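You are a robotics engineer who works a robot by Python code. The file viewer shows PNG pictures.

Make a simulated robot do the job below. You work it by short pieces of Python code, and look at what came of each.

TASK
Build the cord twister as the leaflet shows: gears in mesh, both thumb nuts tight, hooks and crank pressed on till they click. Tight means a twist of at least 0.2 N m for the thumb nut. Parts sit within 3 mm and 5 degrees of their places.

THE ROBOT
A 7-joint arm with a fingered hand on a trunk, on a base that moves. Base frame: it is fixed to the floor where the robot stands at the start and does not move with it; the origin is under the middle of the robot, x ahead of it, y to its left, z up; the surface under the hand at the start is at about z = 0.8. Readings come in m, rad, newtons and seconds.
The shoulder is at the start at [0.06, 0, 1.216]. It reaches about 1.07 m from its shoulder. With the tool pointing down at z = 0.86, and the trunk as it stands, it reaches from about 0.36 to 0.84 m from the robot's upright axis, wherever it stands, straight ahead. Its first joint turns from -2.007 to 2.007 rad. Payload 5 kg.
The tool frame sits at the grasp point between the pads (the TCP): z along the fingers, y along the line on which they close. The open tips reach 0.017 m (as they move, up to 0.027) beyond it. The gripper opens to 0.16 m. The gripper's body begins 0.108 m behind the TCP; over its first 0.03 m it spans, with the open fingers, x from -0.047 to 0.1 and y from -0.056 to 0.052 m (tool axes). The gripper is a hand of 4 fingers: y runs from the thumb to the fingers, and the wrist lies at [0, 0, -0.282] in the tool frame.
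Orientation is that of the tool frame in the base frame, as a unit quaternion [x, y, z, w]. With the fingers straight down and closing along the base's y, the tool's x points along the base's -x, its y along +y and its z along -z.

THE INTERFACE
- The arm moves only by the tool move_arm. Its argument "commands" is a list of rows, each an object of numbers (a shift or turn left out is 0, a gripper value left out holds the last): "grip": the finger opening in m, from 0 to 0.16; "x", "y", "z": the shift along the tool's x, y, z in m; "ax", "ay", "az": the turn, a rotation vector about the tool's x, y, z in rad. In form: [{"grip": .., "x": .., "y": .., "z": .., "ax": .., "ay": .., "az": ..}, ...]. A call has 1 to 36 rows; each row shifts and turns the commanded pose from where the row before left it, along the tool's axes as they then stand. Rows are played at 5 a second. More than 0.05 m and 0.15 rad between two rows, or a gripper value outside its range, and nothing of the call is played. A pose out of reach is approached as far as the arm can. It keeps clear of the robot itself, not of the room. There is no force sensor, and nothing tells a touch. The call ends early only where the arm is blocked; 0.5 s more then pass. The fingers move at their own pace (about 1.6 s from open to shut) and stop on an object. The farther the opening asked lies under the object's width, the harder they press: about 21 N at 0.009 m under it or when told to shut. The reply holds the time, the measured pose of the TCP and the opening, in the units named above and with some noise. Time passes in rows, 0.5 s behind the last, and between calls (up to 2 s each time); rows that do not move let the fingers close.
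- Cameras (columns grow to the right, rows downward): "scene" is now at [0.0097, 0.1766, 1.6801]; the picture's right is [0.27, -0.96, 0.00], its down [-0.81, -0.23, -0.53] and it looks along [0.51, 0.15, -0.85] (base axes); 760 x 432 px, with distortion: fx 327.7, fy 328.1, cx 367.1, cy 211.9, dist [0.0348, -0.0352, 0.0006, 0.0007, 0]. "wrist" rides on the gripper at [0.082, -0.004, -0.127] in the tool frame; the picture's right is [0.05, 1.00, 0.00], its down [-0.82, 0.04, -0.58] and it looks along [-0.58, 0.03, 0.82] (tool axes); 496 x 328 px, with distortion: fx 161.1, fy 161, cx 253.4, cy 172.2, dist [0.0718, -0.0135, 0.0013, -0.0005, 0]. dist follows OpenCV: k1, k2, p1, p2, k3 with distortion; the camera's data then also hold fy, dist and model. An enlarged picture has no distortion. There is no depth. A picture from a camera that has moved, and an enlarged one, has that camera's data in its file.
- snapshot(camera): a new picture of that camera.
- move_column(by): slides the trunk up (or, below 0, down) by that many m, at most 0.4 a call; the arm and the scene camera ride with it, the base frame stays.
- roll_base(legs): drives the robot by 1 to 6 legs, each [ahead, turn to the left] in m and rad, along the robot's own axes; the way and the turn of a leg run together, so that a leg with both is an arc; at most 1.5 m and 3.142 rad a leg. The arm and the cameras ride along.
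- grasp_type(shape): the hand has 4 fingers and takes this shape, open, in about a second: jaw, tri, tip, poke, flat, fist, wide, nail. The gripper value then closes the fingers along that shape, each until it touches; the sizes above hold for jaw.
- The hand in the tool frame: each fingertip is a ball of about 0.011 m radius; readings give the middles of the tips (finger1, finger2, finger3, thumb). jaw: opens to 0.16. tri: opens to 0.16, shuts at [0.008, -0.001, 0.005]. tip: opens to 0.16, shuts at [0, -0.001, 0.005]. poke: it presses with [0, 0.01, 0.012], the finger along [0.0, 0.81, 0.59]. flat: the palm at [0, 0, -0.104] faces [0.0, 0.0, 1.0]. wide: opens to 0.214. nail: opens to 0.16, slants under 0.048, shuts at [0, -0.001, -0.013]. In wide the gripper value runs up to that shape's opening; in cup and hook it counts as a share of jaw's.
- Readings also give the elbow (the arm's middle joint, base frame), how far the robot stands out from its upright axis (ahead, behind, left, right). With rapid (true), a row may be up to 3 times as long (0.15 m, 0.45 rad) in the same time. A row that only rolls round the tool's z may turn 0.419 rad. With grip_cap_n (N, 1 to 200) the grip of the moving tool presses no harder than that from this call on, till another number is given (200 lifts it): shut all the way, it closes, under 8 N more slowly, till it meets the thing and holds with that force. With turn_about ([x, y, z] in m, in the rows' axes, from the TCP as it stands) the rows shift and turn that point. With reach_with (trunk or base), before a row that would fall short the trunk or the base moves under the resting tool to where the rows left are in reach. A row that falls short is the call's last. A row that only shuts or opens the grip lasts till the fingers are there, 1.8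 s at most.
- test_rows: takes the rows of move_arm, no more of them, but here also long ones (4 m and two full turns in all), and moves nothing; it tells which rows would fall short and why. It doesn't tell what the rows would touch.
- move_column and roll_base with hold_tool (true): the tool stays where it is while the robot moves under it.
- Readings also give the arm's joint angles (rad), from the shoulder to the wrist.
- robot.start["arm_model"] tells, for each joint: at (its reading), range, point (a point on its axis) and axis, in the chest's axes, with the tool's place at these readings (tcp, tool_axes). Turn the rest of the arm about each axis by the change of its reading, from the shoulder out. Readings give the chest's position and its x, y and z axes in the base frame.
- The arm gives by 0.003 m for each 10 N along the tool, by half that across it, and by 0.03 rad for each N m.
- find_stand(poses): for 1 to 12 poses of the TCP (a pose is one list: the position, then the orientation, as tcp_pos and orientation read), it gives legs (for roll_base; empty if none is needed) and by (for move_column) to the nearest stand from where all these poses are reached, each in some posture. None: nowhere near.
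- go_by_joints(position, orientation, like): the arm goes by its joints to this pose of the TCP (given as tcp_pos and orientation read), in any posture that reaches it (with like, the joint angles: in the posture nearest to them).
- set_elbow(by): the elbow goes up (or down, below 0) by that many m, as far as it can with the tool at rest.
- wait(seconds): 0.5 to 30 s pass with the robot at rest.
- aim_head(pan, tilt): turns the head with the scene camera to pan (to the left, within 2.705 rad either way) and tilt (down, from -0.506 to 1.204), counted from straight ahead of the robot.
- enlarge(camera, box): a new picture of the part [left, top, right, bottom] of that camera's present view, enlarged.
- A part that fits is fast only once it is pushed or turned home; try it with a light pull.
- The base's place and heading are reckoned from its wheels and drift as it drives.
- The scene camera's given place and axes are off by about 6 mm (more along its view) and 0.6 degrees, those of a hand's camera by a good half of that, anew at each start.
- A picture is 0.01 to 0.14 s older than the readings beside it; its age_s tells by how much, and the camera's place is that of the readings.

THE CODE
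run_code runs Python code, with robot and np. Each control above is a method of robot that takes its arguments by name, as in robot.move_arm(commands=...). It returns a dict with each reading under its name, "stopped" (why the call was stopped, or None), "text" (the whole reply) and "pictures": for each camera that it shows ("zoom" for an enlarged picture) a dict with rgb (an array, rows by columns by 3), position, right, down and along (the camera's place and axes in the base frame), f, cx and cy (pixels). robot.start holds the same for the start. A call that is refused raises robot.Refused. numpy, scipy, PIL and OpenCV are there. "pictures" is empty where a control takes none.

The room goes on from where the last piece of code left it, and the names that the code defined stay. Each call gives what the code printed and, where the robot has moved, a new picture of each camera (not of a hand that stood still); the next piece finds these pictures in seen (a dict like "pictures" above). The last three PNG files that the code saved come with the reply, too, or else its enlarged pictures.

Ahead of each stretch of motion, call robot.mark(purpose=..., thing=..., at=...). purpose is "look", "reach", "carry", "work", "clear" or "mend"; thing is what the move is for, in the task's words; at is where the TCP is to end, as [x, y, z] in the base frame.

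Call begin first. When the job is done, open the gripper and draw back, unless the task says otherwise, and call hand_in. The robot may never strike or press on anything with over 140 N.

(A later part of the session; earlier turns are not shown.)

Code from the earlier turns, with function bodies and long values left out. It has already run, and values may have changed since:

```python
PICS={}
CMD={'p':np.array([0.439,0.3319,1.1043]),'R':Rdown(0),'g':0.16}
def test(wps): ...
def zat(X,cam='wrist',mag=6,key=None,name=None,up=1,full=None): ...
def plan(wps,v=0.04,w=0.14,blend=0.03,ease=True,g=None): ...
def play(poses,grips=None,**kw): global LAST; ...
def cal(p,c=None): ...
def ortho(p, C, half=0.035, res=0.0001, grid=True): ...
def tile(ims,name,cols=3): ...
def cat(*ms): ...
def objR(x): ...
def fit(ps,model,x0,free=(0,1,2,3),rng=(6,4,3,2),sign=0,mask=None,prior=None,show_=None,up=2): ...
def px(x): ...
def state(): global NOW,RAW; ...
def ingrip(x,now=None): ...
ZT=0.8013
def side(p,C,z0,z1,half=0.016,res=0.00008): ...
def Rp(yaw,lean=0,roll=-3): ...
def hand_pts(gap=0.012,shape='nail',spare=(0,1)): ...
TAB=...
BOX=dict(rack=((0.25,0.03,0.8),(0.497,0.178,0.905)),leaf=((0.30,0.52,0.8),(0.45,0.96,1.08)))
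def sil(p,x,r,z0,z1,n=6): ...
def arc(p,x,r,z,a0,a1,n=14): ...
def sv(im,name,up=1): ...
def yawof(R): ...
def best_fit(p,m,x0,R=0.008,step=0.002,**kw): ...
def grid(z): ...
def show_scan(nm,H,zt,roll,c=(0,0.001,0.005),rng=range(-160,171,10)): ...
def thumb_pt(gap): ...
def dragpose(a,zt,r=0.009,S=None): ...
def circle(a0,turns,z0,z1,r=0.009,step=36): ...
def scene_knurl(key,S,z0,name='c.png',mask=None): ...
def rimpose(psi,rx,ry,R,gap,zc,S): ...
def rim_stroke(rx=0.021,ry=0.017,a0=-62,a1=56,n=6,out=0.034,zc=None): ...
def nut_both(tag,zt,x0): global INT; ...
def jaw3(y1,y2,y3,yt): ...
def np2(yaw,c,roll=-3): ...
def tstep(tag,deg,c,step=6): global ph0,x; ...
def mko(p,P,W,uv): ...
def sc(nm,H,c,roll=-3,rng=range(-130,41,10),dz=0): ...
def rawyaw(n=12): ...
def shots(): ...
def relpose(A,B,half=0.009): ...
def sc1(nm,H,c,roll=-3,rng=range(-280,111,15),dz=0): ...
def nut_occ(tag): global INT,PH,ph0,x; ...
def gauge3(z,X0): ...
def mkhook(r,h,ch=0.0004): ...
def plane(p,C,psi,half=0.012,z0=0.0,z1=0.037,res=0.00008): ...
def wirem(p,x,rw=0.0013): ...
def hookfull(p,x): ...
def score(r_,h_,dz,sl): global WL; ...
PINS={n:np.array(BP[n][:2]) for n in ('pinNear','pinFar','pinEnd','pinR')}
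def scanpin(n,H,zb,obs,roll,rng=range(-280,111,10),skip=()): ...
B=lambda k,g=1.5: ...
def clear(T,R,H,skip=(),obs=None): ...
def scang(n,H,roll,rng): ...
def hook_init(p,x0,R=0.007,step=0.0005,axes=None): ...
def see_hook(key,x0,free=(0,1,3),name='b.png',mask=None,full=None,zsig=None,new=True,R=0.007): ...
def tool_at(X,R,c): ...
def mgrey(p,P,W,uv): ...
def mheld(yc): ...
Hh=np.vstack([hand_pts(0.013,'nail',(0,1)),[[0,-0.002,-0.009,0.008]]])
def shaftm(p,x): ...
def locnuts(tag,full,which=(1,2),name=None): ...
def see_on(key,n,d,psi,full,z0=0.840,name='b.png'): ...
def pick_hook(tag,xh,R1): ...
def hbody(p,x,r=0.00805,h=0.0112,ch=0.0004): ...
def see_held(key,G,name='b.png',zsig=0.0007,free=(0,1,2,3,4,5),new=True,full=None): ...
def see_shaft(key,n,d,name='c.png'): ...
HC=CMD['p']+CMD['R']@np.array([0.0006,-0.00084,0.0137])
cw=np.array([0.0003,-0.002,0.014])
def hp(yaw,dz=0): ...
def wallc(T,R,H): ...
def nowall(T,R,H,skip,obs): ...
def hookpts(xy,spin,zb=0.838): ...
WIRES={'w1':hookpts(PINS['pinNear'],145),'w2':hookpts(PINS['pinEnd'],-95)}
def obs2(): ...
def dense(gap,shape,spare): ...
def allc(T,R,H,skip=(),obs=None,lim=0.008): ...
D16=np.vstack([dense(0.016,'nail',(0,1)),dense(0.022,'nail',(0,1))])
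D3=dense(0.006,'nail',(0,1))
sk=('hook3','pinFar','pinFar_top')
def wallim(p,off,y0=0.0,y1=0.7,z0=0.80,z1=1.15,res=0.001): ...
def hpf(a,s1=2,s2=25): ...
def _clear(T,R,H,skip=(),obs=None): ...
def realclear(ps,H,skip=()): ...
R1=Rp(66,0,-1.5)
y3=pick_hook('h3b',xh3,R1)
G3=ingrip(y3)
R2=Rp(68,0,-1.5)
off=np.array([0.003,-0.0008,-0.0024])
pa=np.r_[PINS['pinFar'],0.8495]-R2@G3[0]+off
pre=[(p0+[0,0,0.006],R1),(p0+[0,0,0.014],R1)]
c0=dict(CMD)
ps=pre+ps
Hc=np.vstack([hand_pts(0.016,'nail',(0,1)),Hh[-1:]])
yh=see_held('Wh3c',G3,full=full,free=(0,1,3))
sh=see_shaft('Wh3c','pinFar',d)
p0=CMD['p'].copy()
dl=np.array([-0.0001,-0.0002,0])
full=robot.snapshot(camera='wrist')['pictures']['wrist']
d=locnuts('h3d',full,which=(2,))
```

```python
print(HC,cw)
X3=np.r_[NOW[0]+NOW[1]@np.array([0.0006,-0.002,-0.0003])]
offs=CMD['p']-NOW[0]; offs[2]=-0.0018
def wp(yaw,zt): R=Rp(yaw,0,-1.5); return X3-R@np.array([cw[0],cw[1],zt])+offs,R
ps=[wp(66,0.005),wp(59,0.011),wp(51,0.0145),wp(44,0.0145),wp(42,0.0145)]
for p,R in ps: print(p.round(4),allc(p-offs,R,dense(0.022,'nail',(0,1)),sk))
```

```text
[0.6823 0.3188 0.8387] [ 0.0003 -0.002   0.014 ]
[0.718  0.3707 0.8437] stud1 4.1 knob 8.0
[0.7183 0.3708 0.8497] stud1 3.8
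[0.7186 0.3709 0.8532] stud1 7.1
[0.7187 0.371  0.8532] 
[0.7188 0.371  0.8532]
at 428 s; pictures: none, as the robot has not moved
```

```python
robot.mark(purpose='reach',thing='third hook (wire, to press it home)',at=[0.717,0.372,0.855])
ps=[(CMD['p'].copy(),CMD['R']),wp(67,0.007),wp(60,0.013),wp(52,0.0145),wp(45,0.0145),wp(42,0.0145)]
play(ps,[0.022]*len(ps),grip_cap_n=200)
full=robot.snapshot(camera='wrist')['pictures']['wrist']
d=locnuts('h3e',full,which=(2,))
y=see_on('Wh3e','pinFar',d,42,full)
```

```text
t 430.4 tcp [0.7166, 0.3714, 0.8559] yaw 41.94 zax [-0.0224  0.0193] open 0.0221 stopped None
  q [-0.356, 1.363, 0.447, 0.686, -0.838, 1.379, -2.047] tips [[0.0296, 0.1217, -0.0113], [0.0008, 0.0217, -0.011], [-0.0303, 0.1237, -0.0148], [-0.0003, -0.0245, -0.0138]]
  cmd [0.7188 0.371  0.8532]  cam-cmd [-3.   0.3  1.6] read-cmd [-2.2  0.4  2.7] rot err [-0.03  0.31 -0.05] chest z 1.2165
nut 2 shift [ 1.25 -0.97] phase 19.8 n 138 med 0.25 px inl 0.99 | free z [ 1.51 -0.95 -0.56]
base shift [ 1.5  -0.95 -0.55] n 138 med 0.11 px inl 1.00
Wh3e xyz [717.56 370.3  839.45] spin 43.10 tilt [0. 0.] n 67 med 0.36 px inl 0.67 | bottom above shoulder 1.87 mm, sideways 0.98 in tool [ 0.08 -1.55 15.33]
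at 430 s; pictures: scene, wrist, b.png
```

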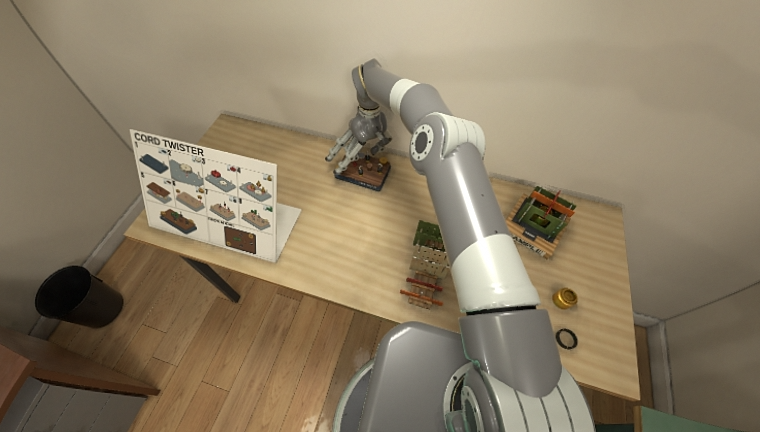

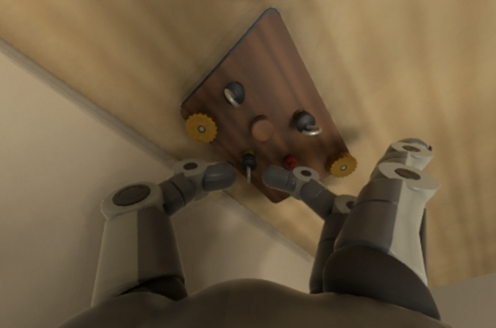

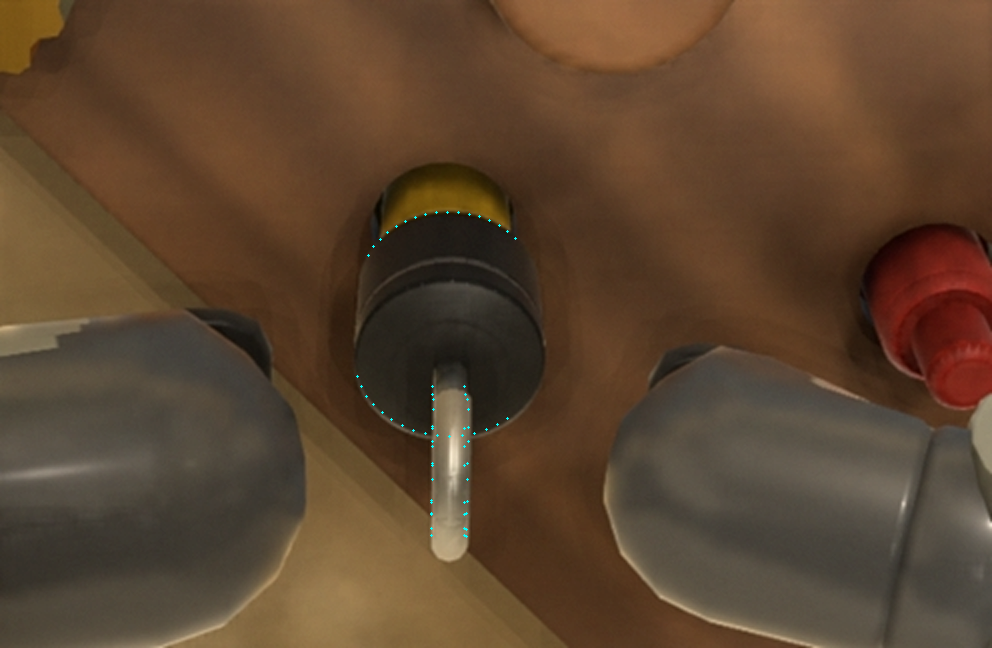

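```python
robot.mark(purpose='work',thing='third hook: press on till it clicks',at=[0.7166,0.3714,0.845])
P3=CMD['p'].copy(); P3[2]=0.8528; R3=Rp(41.5,0,-1.5)
ps=[(CMD['p'].copy(),CMD['R'])]+[(P3+[0,0,dz],R3) for dz in (-0.003,-0.008,-0.013,-0.017,-0.017)]
play(ps,[0.0]*len(ps),grip_cap_n=3)
full=robot.snapshot(camera='wrist')['pictures']['wrist']
d=locnuts('h3f',full,which=(2,))
y=see_on('Wh3f','pinFar',d,42,full,z0=0.838)
a=zat((0.69,0.37,0.83),cam='scene',key='Sh3f',name='c.png',up=1.5)
```

```text
t 432.7 tcp [0.7163, 0.3716, 0.8471] yaw 41.47 zax [-0.0193  0.0226] open 0.0026 stopped None
  q [-0.361, 1.382, 0.445, 0.672, -0.834, 1.367, -2.033] tips [[0.0302, 0.1102, -0.0041], [0.0001, 0.0075, -0.0144], [-0.0302, 0.1127, -0.0047], [-0.0002, -0.0139, -0.0157]]
  cmd [0.7188 0.371  0.8358]  cam-cmd [-3.9  1.6 10.4] read-cmd [-2.5  0.6 11.3] rot err [ 0.12  0.02 -0.11] chest z 1.2174
nut 2 shift [-0.04 -1.28] phase 17.9 n 97 med 0.41 px inl 0.71 | free z [ 1.7  -1.13 -3.4 ]
base shift [ 1.57 -1.13 -3.14] n 134 med 1.21 px inl 0.49
Wh3f xyz [718.54 370.42 833.86] spin 42.24 tilt [0. 0.] n 53 med 0.32 px inl 0.70 | bottom above shoulder 0.24 mm, sideways 0.58 in tool [ 0.17 -2.61  8.23]
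at 433 s; pictures: scene, wrist, b.png, c.png
```

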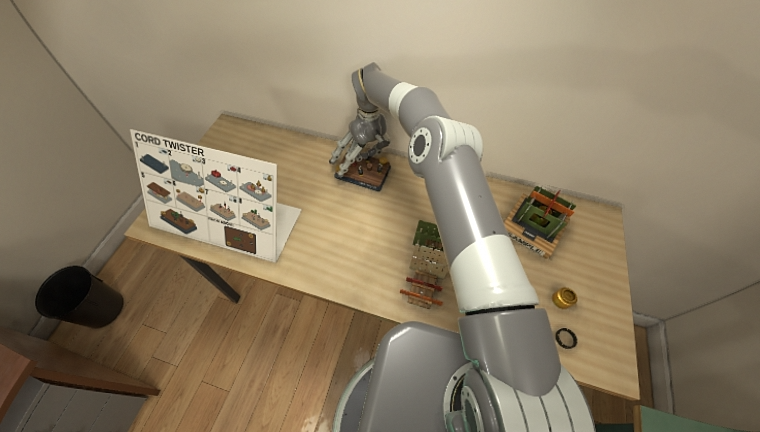

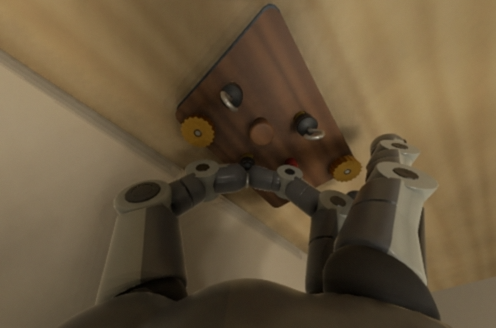

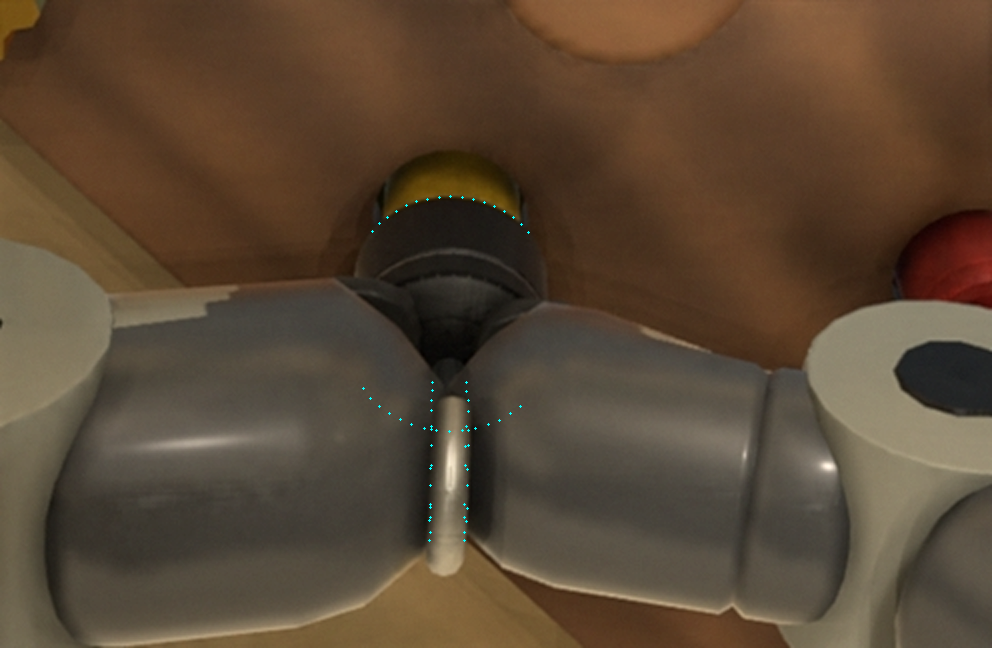

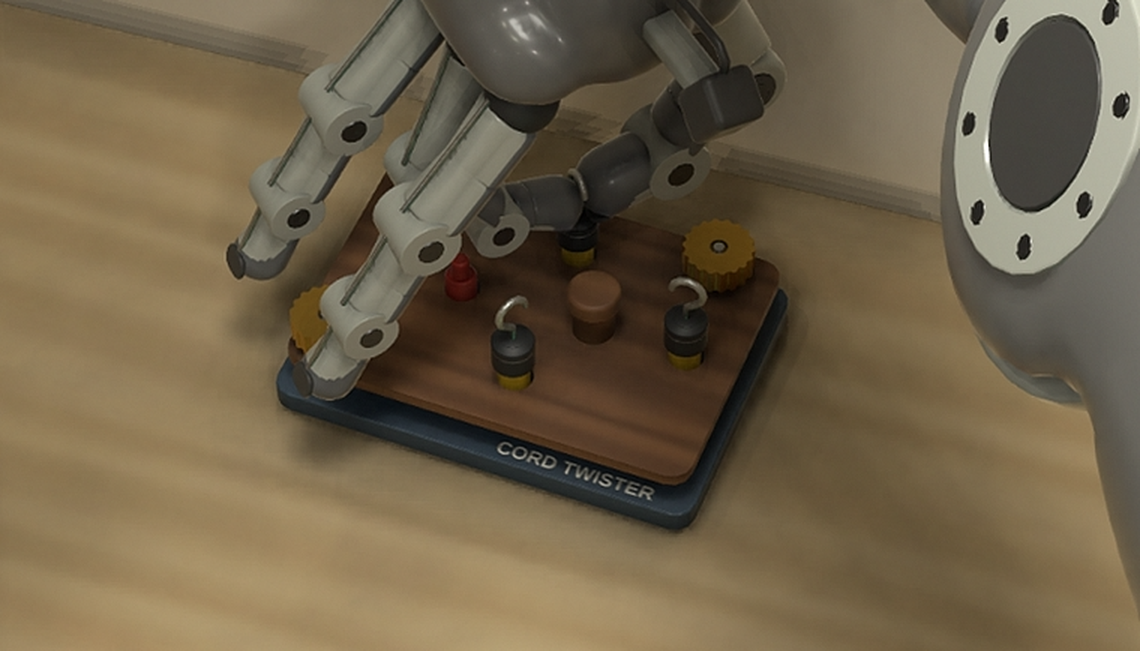

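```python
def sides(key,names=('pinNear','pinEnd','pinFar'),name='b.png',z0=0.818,z1=0.866):
    p=cal(PICS[key]); sv(np.hstack([np.clip(side(p,PINS[n],z0,z1,half=0.014,res=0.00008)*1.8,0,255).astype(np.uint8) for n in names]),name)
sides('Sh3f')
```

```text
at 433 s; pictures: b.png
```

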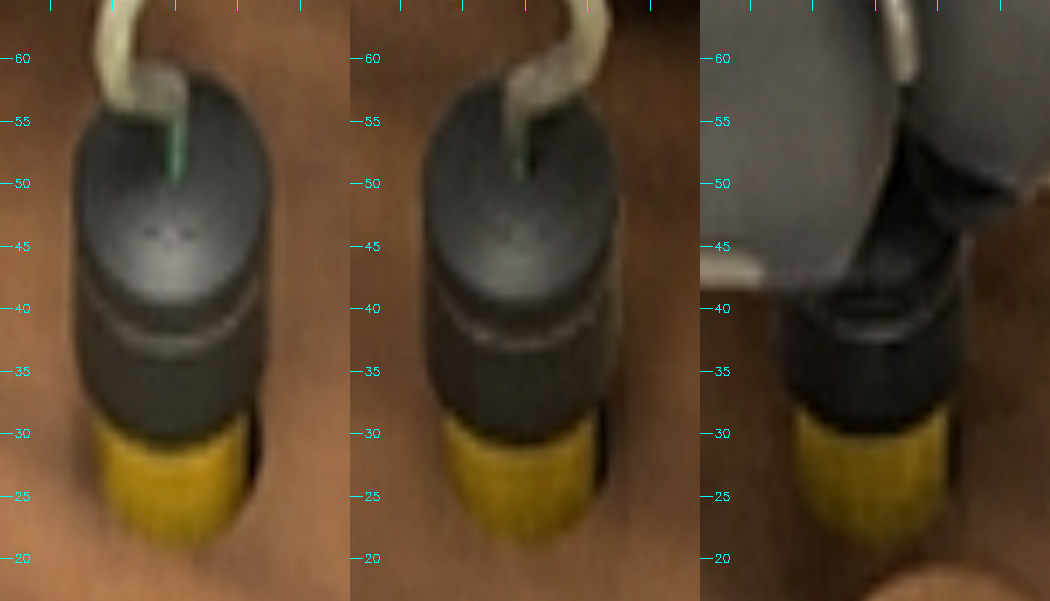

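```python
robot.mark(purpose='work',thing='third hook: light pull to check it',at=[0.7166,0.3714,0.856])
ps=[(P3+[0,0,dz],R3) for dz in (-0.010,-0.003,0.002)]
play(ps,[0.0]*len(ps),grip_cap_n=5)
full=robot.snapshot(camera='wrist')['pictures']['wrist']
d=locnuts('h3g',full,which=(2,))
y=see_on('Wh3g','pinFar',d,42,full,z0=0.838,name='a.png')
a=zat((0.69,0.37,0.83),cam='scene',key='Sh3g'); sides('Sh3g')
```

```text
t 433.8 tcp [0.7148, 0.3726, 0.8547] yaw 41.47 zax [-0.0223  0.0194] open 0.0 stopped None
  q [-0.344, 1.363, 0.487, 0.693, -0.881, 1.386, -2.028] tips [[0.0292, 0.1053, -0.0013], [0.0004, 0.0083, -0.0108], [-0.0295, 0.1061, -0.0015], [-0.0002, -0.0149, -0.0137]]
  cmd [0.7188 0.371  0.8548]  cam-cmd [-3.8  1.4  1.8] read-cmd [-4.   1.6 -0.1] rot err [-0.02  0.36  0.03] chest z 1.2161
nut 2 shift [ 0.83 -0.31] phase 19.7 n 138 med 0.26 px inl 1.00 | free z [ 1.08 -0.3  -0.55]
base shift [ 1.08 -0.3  -0.54] n 138 med 0.08 px inl 1.00
Wh3g xyz [717.54 369.85 840.46] spin 42.36 tilt [0. 0.] n 60 med 0.35 px inl 0.75 | bottom above shoulder 2.05 mm, sideways -0.11 in tool [-0.26 -3.11 15.82]
at 434 s; pictures: scene, wrist, a.png, b.png
```

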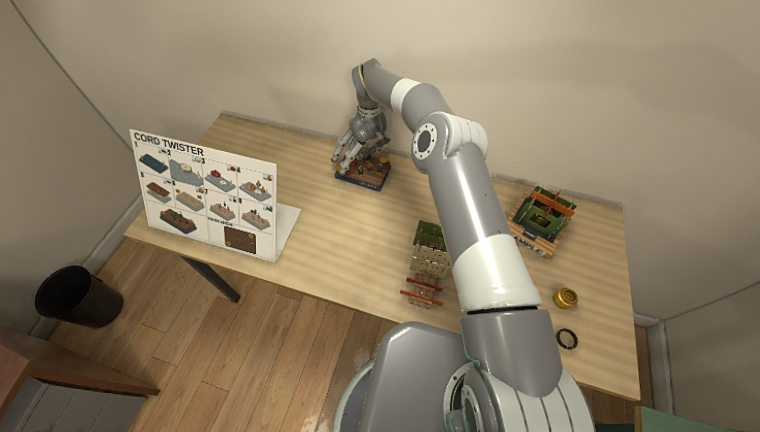

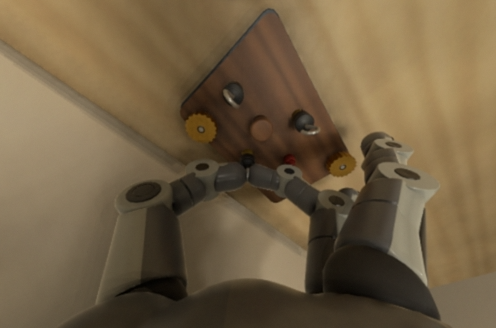

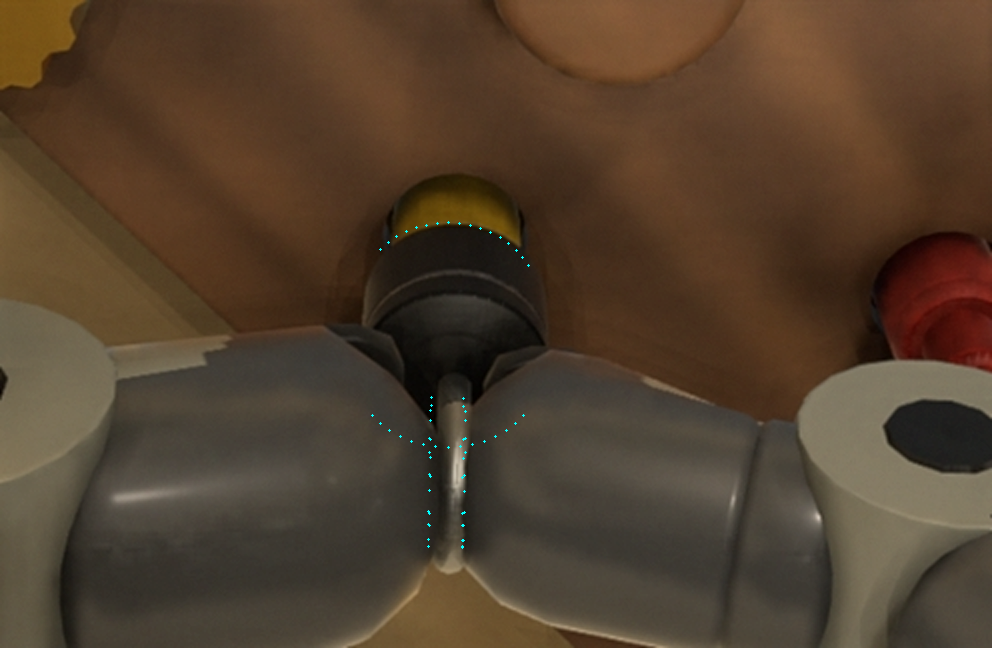

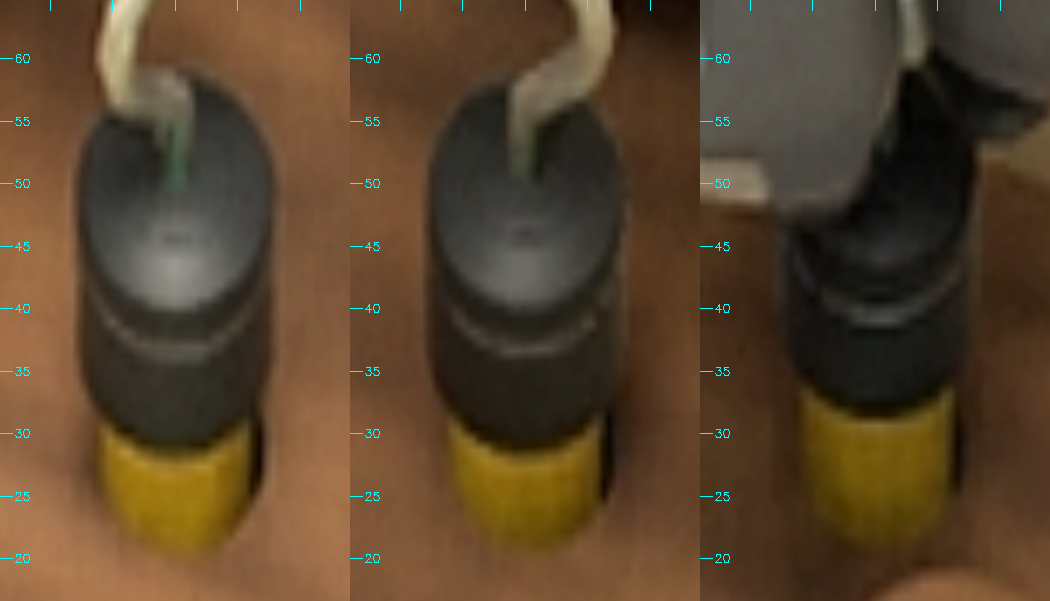

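```python
print([k for k in PICS if 'crank' in k or 'hub' in k or 'cknob' in k or 'leaf' in k.lower()])
ims=[np.clip(PICS[k]['rgb']*1.3,0,255).astype(np.uint8) for k in ('Wc_crank','Wb_crank','Wd_crank','Wau_hub') if k in PICS]
tile(ims,'a.png',2)
z=zat((0.545,-0.032,0.815),cam='scene',key='S_crank_now',name='b.png',up=1.5)
```

```text
['Wa_crank', 'Wb_crank', 'Wc_crank', 'Wd_crank', 'Wau_hub', 'Wau_cknob']
at 434 s; pictures: a.png, b.png
```

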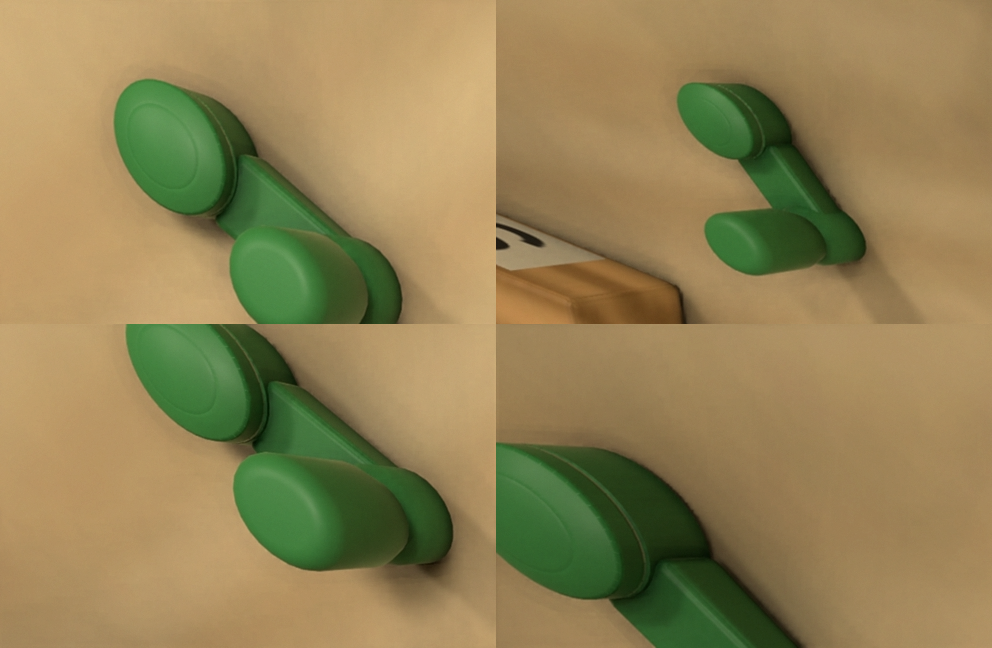

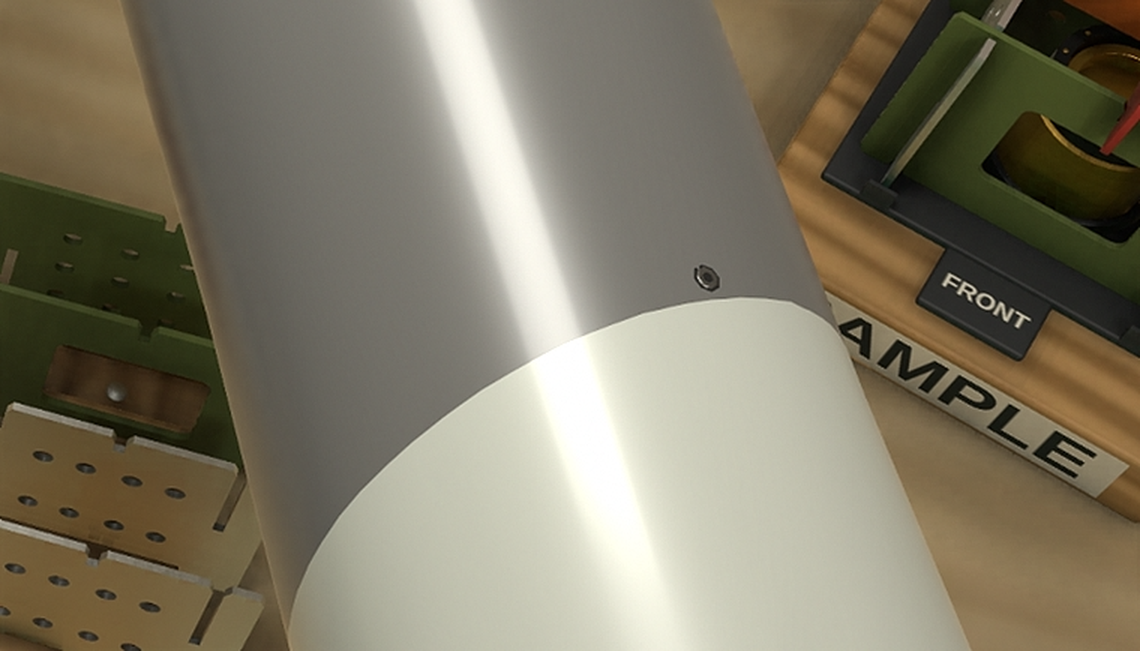

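```python
ks=['Wa_crank','Wb_crank','Wc_crank','Wd_crank','Wau_hub','Wau_cknob']
ims=[]
for k in ks:
    p=cal(PICS[k]); print(k,np.array(p['position']).round(3),round(p['f']))
    ims.append(np.hstack([np.clip(ortho(p,(0.545,-0.033,zz),half=0.028,res=0.00016)*1.3,0,255).astype(np.uint8) for zz in (0.8063,0.8125,0.832)]))
sv(np.vstack(ims[1:4]),'a.png')
```

```text
Wa_crank [0.354 0.332 1.234] 978
Wb_crank [0.515 0.25  1.12 ] 1016
Wc_crank [0.608 0.045 1.015] 1002
Wd_crank [0.605 0.044 0.948] 672
Wau_hub [0.551 0.135 0.971] 1012
Wau_cknob [0.551 0.135 0.971] 1003
at 434 s; pictures: a.png
```

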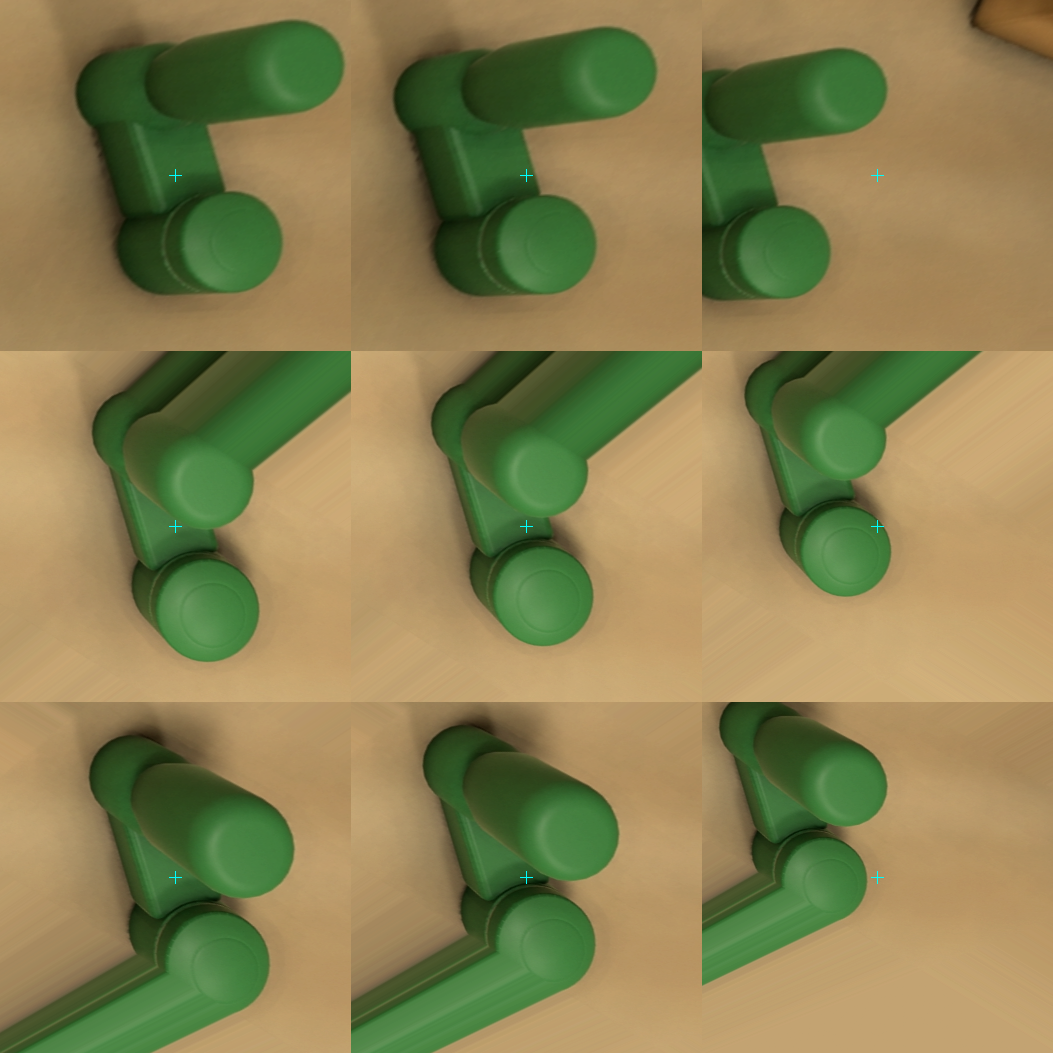

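```python
def offm(m,c): return m[0]+np.array(c),m[1]
def shiftx(x,L): y=x.copy(); y[:3]=x[:3]+objR(x)@[L,0,0]; return y
def handlem(p,x,L=None,r=None,h=None):
    L=CK['L'] if L is None else L; r=CK['r'] if r is None else r; h=CK['h'] if h is None else h
    y=shiftx(x,L); return offm(cat(arc(p,y,r-0.0006,h-0.0006,100,261,14),sil(p,y,r,0.016,h-0.004,5)),(L,0,0))
CK=dict(L=0.026,r=0.0067,h=0.031)
psC=[cal(PICS[k]) for k in ('Wb_crank','Wc_crank','Wd_crank','Wau_hub')]
hubtop=lambda p,x: arc(p,x,0.00785,0.0111,95,266,22)
x0=np.r_[0.5337,-0.0364,ZT,np.radians(17),0,0]
for p in psC:
    y,i=best_fit(p,hbody,x0,R=0.002); print(px(y),i)
y,i=fit(psC,hbody,y,free=(0,1,2),rng=(6,4,3,2)); print('all',px(y),i)
psH=[cal(PICS[k]) for k in ('Wb_crank','Wc_crank','Wd_crank','Wau_cknob')]
xh_=np.r_[0.5587,-0.0285,ZT,0,0,0]
for r in (0.0065,0.007):
    ims=[]; w,i=fit(psH,lambda p,x:handlem(p,x,0,r,0.031),xh_,free=(0,1,2),rng=(9,6,4,3,2),show_=ims,up=1); print(r,px(w),i)
print('L',np.hypot(*(w-y)[:2]),'dir',np.degrees(np.arctan2((w-y)[1],(w-y)[0])),'h',0.031+w[2]-y[2])
tile(ims,'a.png',2)
```

```text
xyz [533.96 -36.45 801.3 ] spin 17.00 tilt [0. 0.] n 40 med 0.38 px inl 0.75
xyz [533.68 -35.88 801.3 ] spin 17.00 tilt [0. 0.] n 39 med 0.39 px inl 0.74
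xyz [535.29 -39.05 801.3 ] spin 17.00 tilt [0. 0.] n 30 med 0.66 px inl 0.70
xyz [533.43 -37.82 801.3 ] spin 17.00 tilt [0. 0.] n 25 med 0.25 px inl 0.96
all xyz [533.64 -36.31 802.54] spin 17.00 tilt [0. 0.] n 89 med 0.55 px inl 0.64
0.0065 xyz [558.88 -28.37 801.94] spin 0.00 tilt [0. 0.] n 63 med 0.49 px inl 0.63
0.007 xyz [558.73 -28.3  801.39] spin 0.00 tilt [0. 0.] n 58 med 0.64 px inl 0.60
L 0.02634163256643006 dir 17.709028784923746 h 0.029848828838635266
at 434 s; pictures: a.png
```

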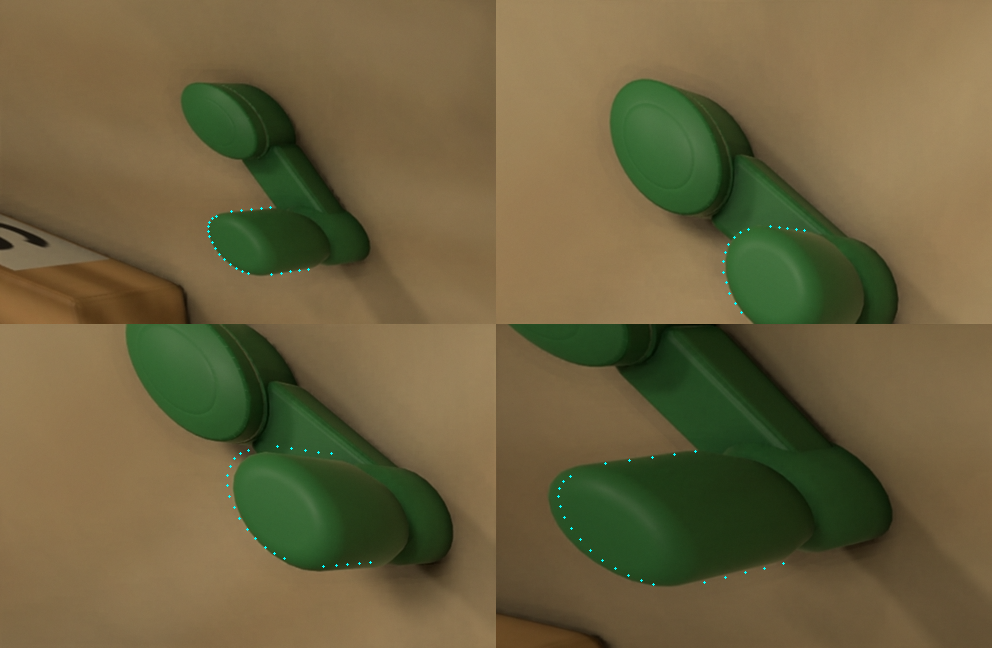

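```python
print(BOX)
TAB['hookFar']=np.r_[PINS['pinFar'],0.0082,0.8718]; TAB.pop('hook3',None); WIRES['w3']=hookpts(PINS['pinFar'],42)
HUB=np.array([0.5337,-0.0365]); HAN=np.array([0.5588,-0.0284])
D25=dense(0.025,'nail',(0,1)); D12=dense(0.013,'nail',(0,1))
def allb(T,R,H):
    W=T+H[:,:3]@R.T; return ' '.join('%s %.0f'%(k,1000*(np.linalg.norm(np.maximum(np.maximum(np.array(a)-W,W-np.array(b)),0),axis=1)-H[:,3]).min()) for k,(a,b) in BOX.items())
for y in (107.7,-72.3):
    R=Rp(y,0,-1.5); T=np.r_[HAN,ZT+0.0125]-R@[0,-0.002,0]; print(y,allb(T,R,D25),'|',test([(CMD['p']+[0,0,0.05],CMD['R']),(np.array([0.68,0.1,0.91]),Rp((42+y)/2,0,-1.5)),(T,R)])[:200])
e=np.array([np.cos(np.radians(-96)),np.sin(np.radians(-96))])
for y in (-6,-186):
    R=Rp(y,0,-1.5); T=np.r_[PINS['pinR']+0.026*e,0.853]-R@[0,-0.002,0]; print('place',y,allc(T,R,np.vstack([D12,D25]),('crank',),lim=0.015))
for y in (66,75,84):
    R=Rp(y,0,-1.5)
    for zt,H in ((0.847,D3),(0.839,np.vstack([D25,D16]))):
        T=np.r_[PINS['pinR'],zt]-R@[0,-0.002,0]; print('press',y,zt,allc(T,R,H,('crank','red','red_top'),lim=0.015))
im=ortho(cal(PICS['Sa_full']),(0.53,-0.05,ZT),half=0.25,res=0.0006); sv(im,'a.png')
```

```text
{'rack': ((0.25, 0.03, 0.8), (0.497, 0.178, 0.905))}
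107.7 rack 33 | every row is in reach
fingertips at the last pose, as now bent (base frame): [[0.463, -0.089, 0.822], [0.546, -0.031, 0.829], [0.444, -0.032, 0.822], [0.568, -0.024, 0.831]]
-72.3 rack 30 | every row is in reach
fingertips at the last pose, as now bent (base frame): [[0.648, 0.033, 0.821], [0.565, -0.025, 0.829], [0.667, -0.023, 0.821], [0.543, -0.032, 0.831]]
place -6 w2 -3.5 knob 3.2 red_top 8.7 hookEnd 11.0 w1 14.2 w3 14.6
place -186 w2 -1.1 knob 4.0 red_top 7.7 wall 13.2 hookEnd 13.9
press 66 0.847 w3 3.9 hookFar 9.6 stud1 14.2
press 66 0.839 w3 3.4 hookFar 3.5 stud1 5.2 pinFar_top 9.3 plate 9.9 pinFar 11.9
press 75 0.847 w3 9.9 hookFar 13.5
press 75 0.839 hookFar 9.0 stud1 9.3 plate 9.9 w3 10.5 pinFar_top 14.5
press 84 0.847 
press 84 0.839 plate 9.9 stud1 14.0 hookFar 14.1
at 434 s; pictures: scene, wrist, a.png
```

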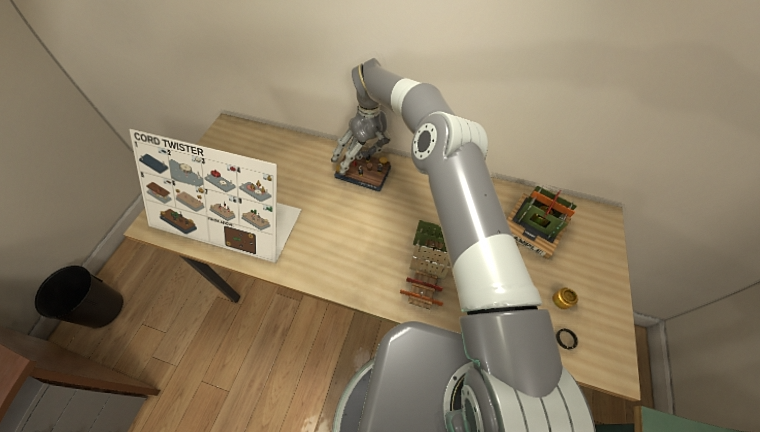

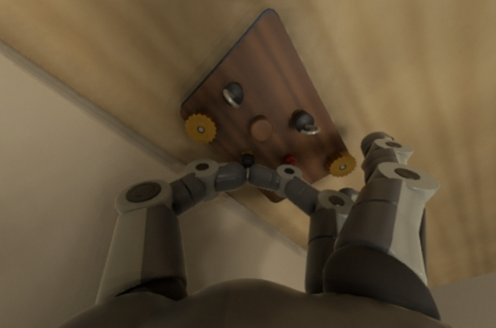

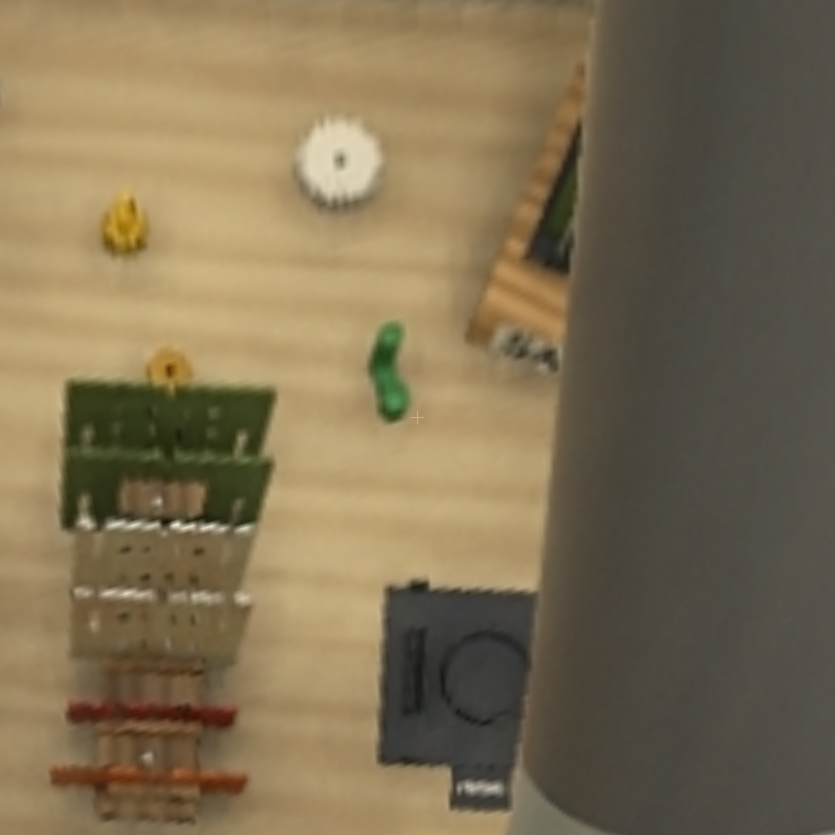

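```python
BOX['sample']=((0.50,-0.30,0.8),(0.76,-0.10,0.93)); BOX['board']=((0.50,-0.30,0.8),(0.76,-0.08,0.825))
for phi in (84,96,105):
    e=np.array([np.cos(np.radians(phi)),np.sin(np.radians(phi))]); R=Rp(phi-90,0,-1.5); T=np.r_[PINS['pinR']+0.026*e,0.853]-R@[0,-0.002,0]
    print('place',phi,allc(T,R,np.vstack([D12,D25]),('crank',),lim=0.02))
RC=Rp(-72.3,0,-1.5); off=np.array([0.003,-0.0005,-0.0022])
pc=np.r_[HAN,ZT+0.027]-RC@[0,-0.0016,0]+off
p0=CMD['p'].copy(); pre=[(p0,CMD['R']),(p0+[0,0,0.008],CMD['R']),(p0+[-0.001,0,0.023],CMD['R'])]
c0=dict(CMD); CMD['p'],CMD['R']=pre[-1]
ps=plan([(p0+[-0.02,-0.04,0.05],Rp(32,0,-1.5),0.03),(pc+[0,0,0.045],RC,0.04),(pc,RC,0.02)],blend=0.03); CMD.update(c0)
ps=pre+ps
print(len(ps),realclear(ps[2:],hand_pts(0.025,'nail',(0,1)),('crank','hookFar')),test(ps)[:60])
for p,R in ps[:8]+ps[-4:]: print(p.round(4),round(yawof(R),1),allc(p-off,R,D25,('crank',),lim=0.015),allb(p-off,R,D25))
```

```text
place 84 red_top 7.7 red 15.7 w1 16.6 knob 17.0 w3 17.8
place 96 red_top 7.7 w3 13.4 red 15.7 stud1 17.1 knob 17.6 hookFar 18.4
place 105 red_top 7.7 w3 10.5 stud1 13.2 red 15.7 hookFar 16.8 knob 18.7
21 (np.float64(0.017837291005461293), 'hookEnd', 7) every row is in reach
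fingertips at the last pose, as now be
[0.7188 0.371  0.8548] 41.5 w3 11.5 hookFar 14.1 stud1 14.3 rack 202 sample 393 board 393
[0.7188 0.371  0.8628] 41.5 w3 12.6 rack 205 sample 394 board 395
[0.7178 0.371  0.8778] 41.5  rack 211 sample 397 board 398
[0.7123 0.3596 0.8855] 38.8  rack 205 sample 390 board 387
[0.7014 0.3359 0.8991] 33.3  rack 193 sample 363 board 365
[0.6907 0.3097 0.9028] 25.8  rack 178 sample 333 board 338
[0.6805 0.2825 0.9003] 17.9  rack 160 sample 302 board 309
[0.6702 0.2553 0.8977] 10.0  rack 144 sample 272 board 281
[ 0.5679 -0.0162  0.8713] -69.0  rack 54 sample 44 board 69
[ 0.5635 -0.0279  0.8557] -72.3  rack 61 sample 37 board 51
[ 0.5633 -0.0284  0.836 ] -72.3  rack 50 sample 34 board 36
[ 0.5633 -0.0284  0.8261] -72.3  rack 41 sample 28 board 30
at 434 s; pictures: scene, wrist
```

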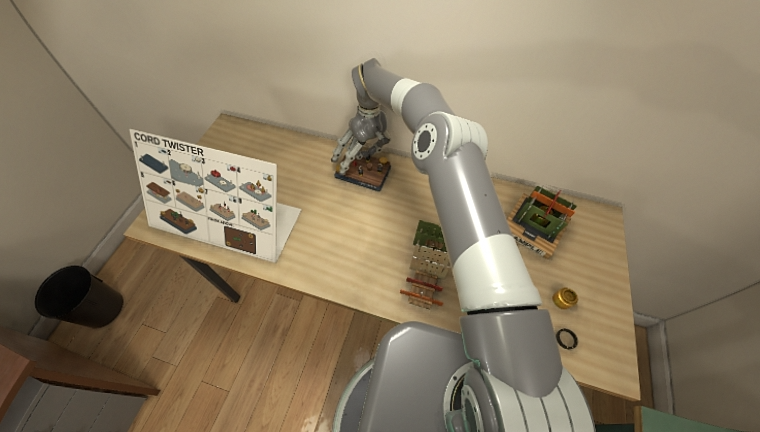

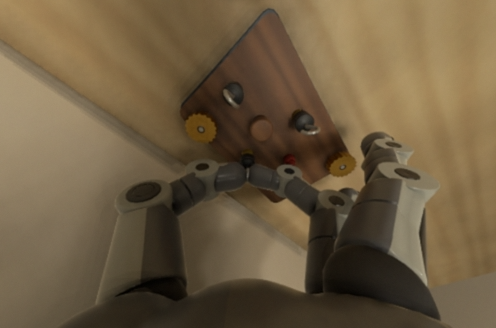

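```python
robot.mark(purpose='clear',thing='third hook',at=[0.715,0.372,0.88])
play(ps[:1],[0.025],grip_cap_n=200)
a=zat((0.69,0.37,0.83),cam='scene',key='Sh3h'); sides('Sh3h')
```

```text
t 435.5 tcp [0.7165, 0.3721, 0.8575] yaw 41.47 zax [-0.0223  0.0194] open 0.0246 stopped None
  q [-0.344, 1.363, 0.487, 0.693, -0.881, 1.388, -2.028] tips [[0.0298, 0.1242, -0.0149], [-0.0003, 0.0233, -0.0122], [-0.03, 0.1212, -0.0119], [-0.0001, -0.0256, -0.0144]]
  cmd [0.7188 0.371  0.8548]  cam-cmd [-3.5  1.1  2.7] read-cmd [-2.3  1.1  2.7] rot err [0.02 0.4  0.05] chest z 1.2162
at 435 s; pictures: scene, wrist, b.png
```

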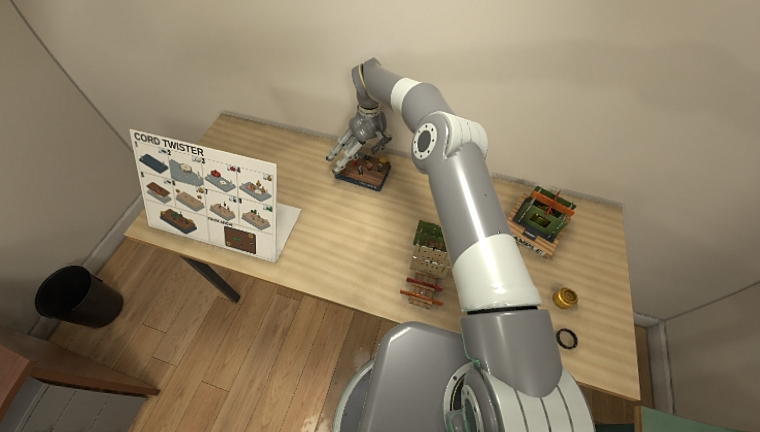

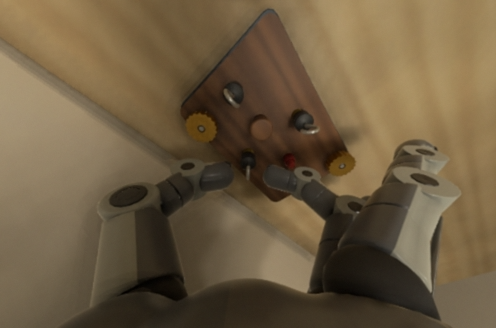

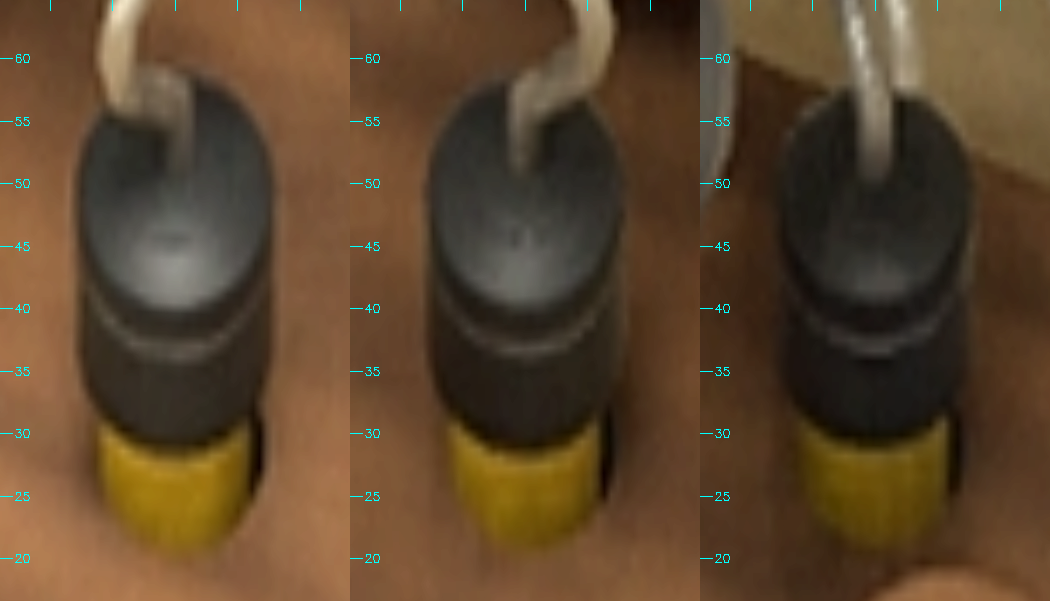

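```python
robot.mark(purpose='reach',thing='crank',at=[0.560,-0.028,0.814])
play(ps[1:])
full=robot.snapshot(camera='wrist')['pictures']['wrist']
z=zat(np.r_[(HUB+HAN)/2,0.814],key='Wk1',mag=5,full=full,name='a.png',up=2)
```

```text
t 440.0 tcp [0.5602, -0.0283, 0.8314] yaw -72.34 zax [0.0235 0.0051] open 0.0246 stopped None
  q [0.148, 0.799, 0.105, 1.944, -0.291, 0.443, -0.33] tips [[0.0302, 0.1254, -0.0141], [0.0001, 0.0232, -0.0114], [-0.03, 0.1212, -0.0119], [-0.0001, -0.0256, -0.0144]]
  cmd [ 0.5633 -0.0284  0.8261]  cam-cmd [-1.9  1.6  5.2] read-cmd [-3.1  0.1  5.3] rot err [-0.17  0.11 -0.04] chest z 1.2162
at 440 s; pictures: scene, wrist, a.png
```

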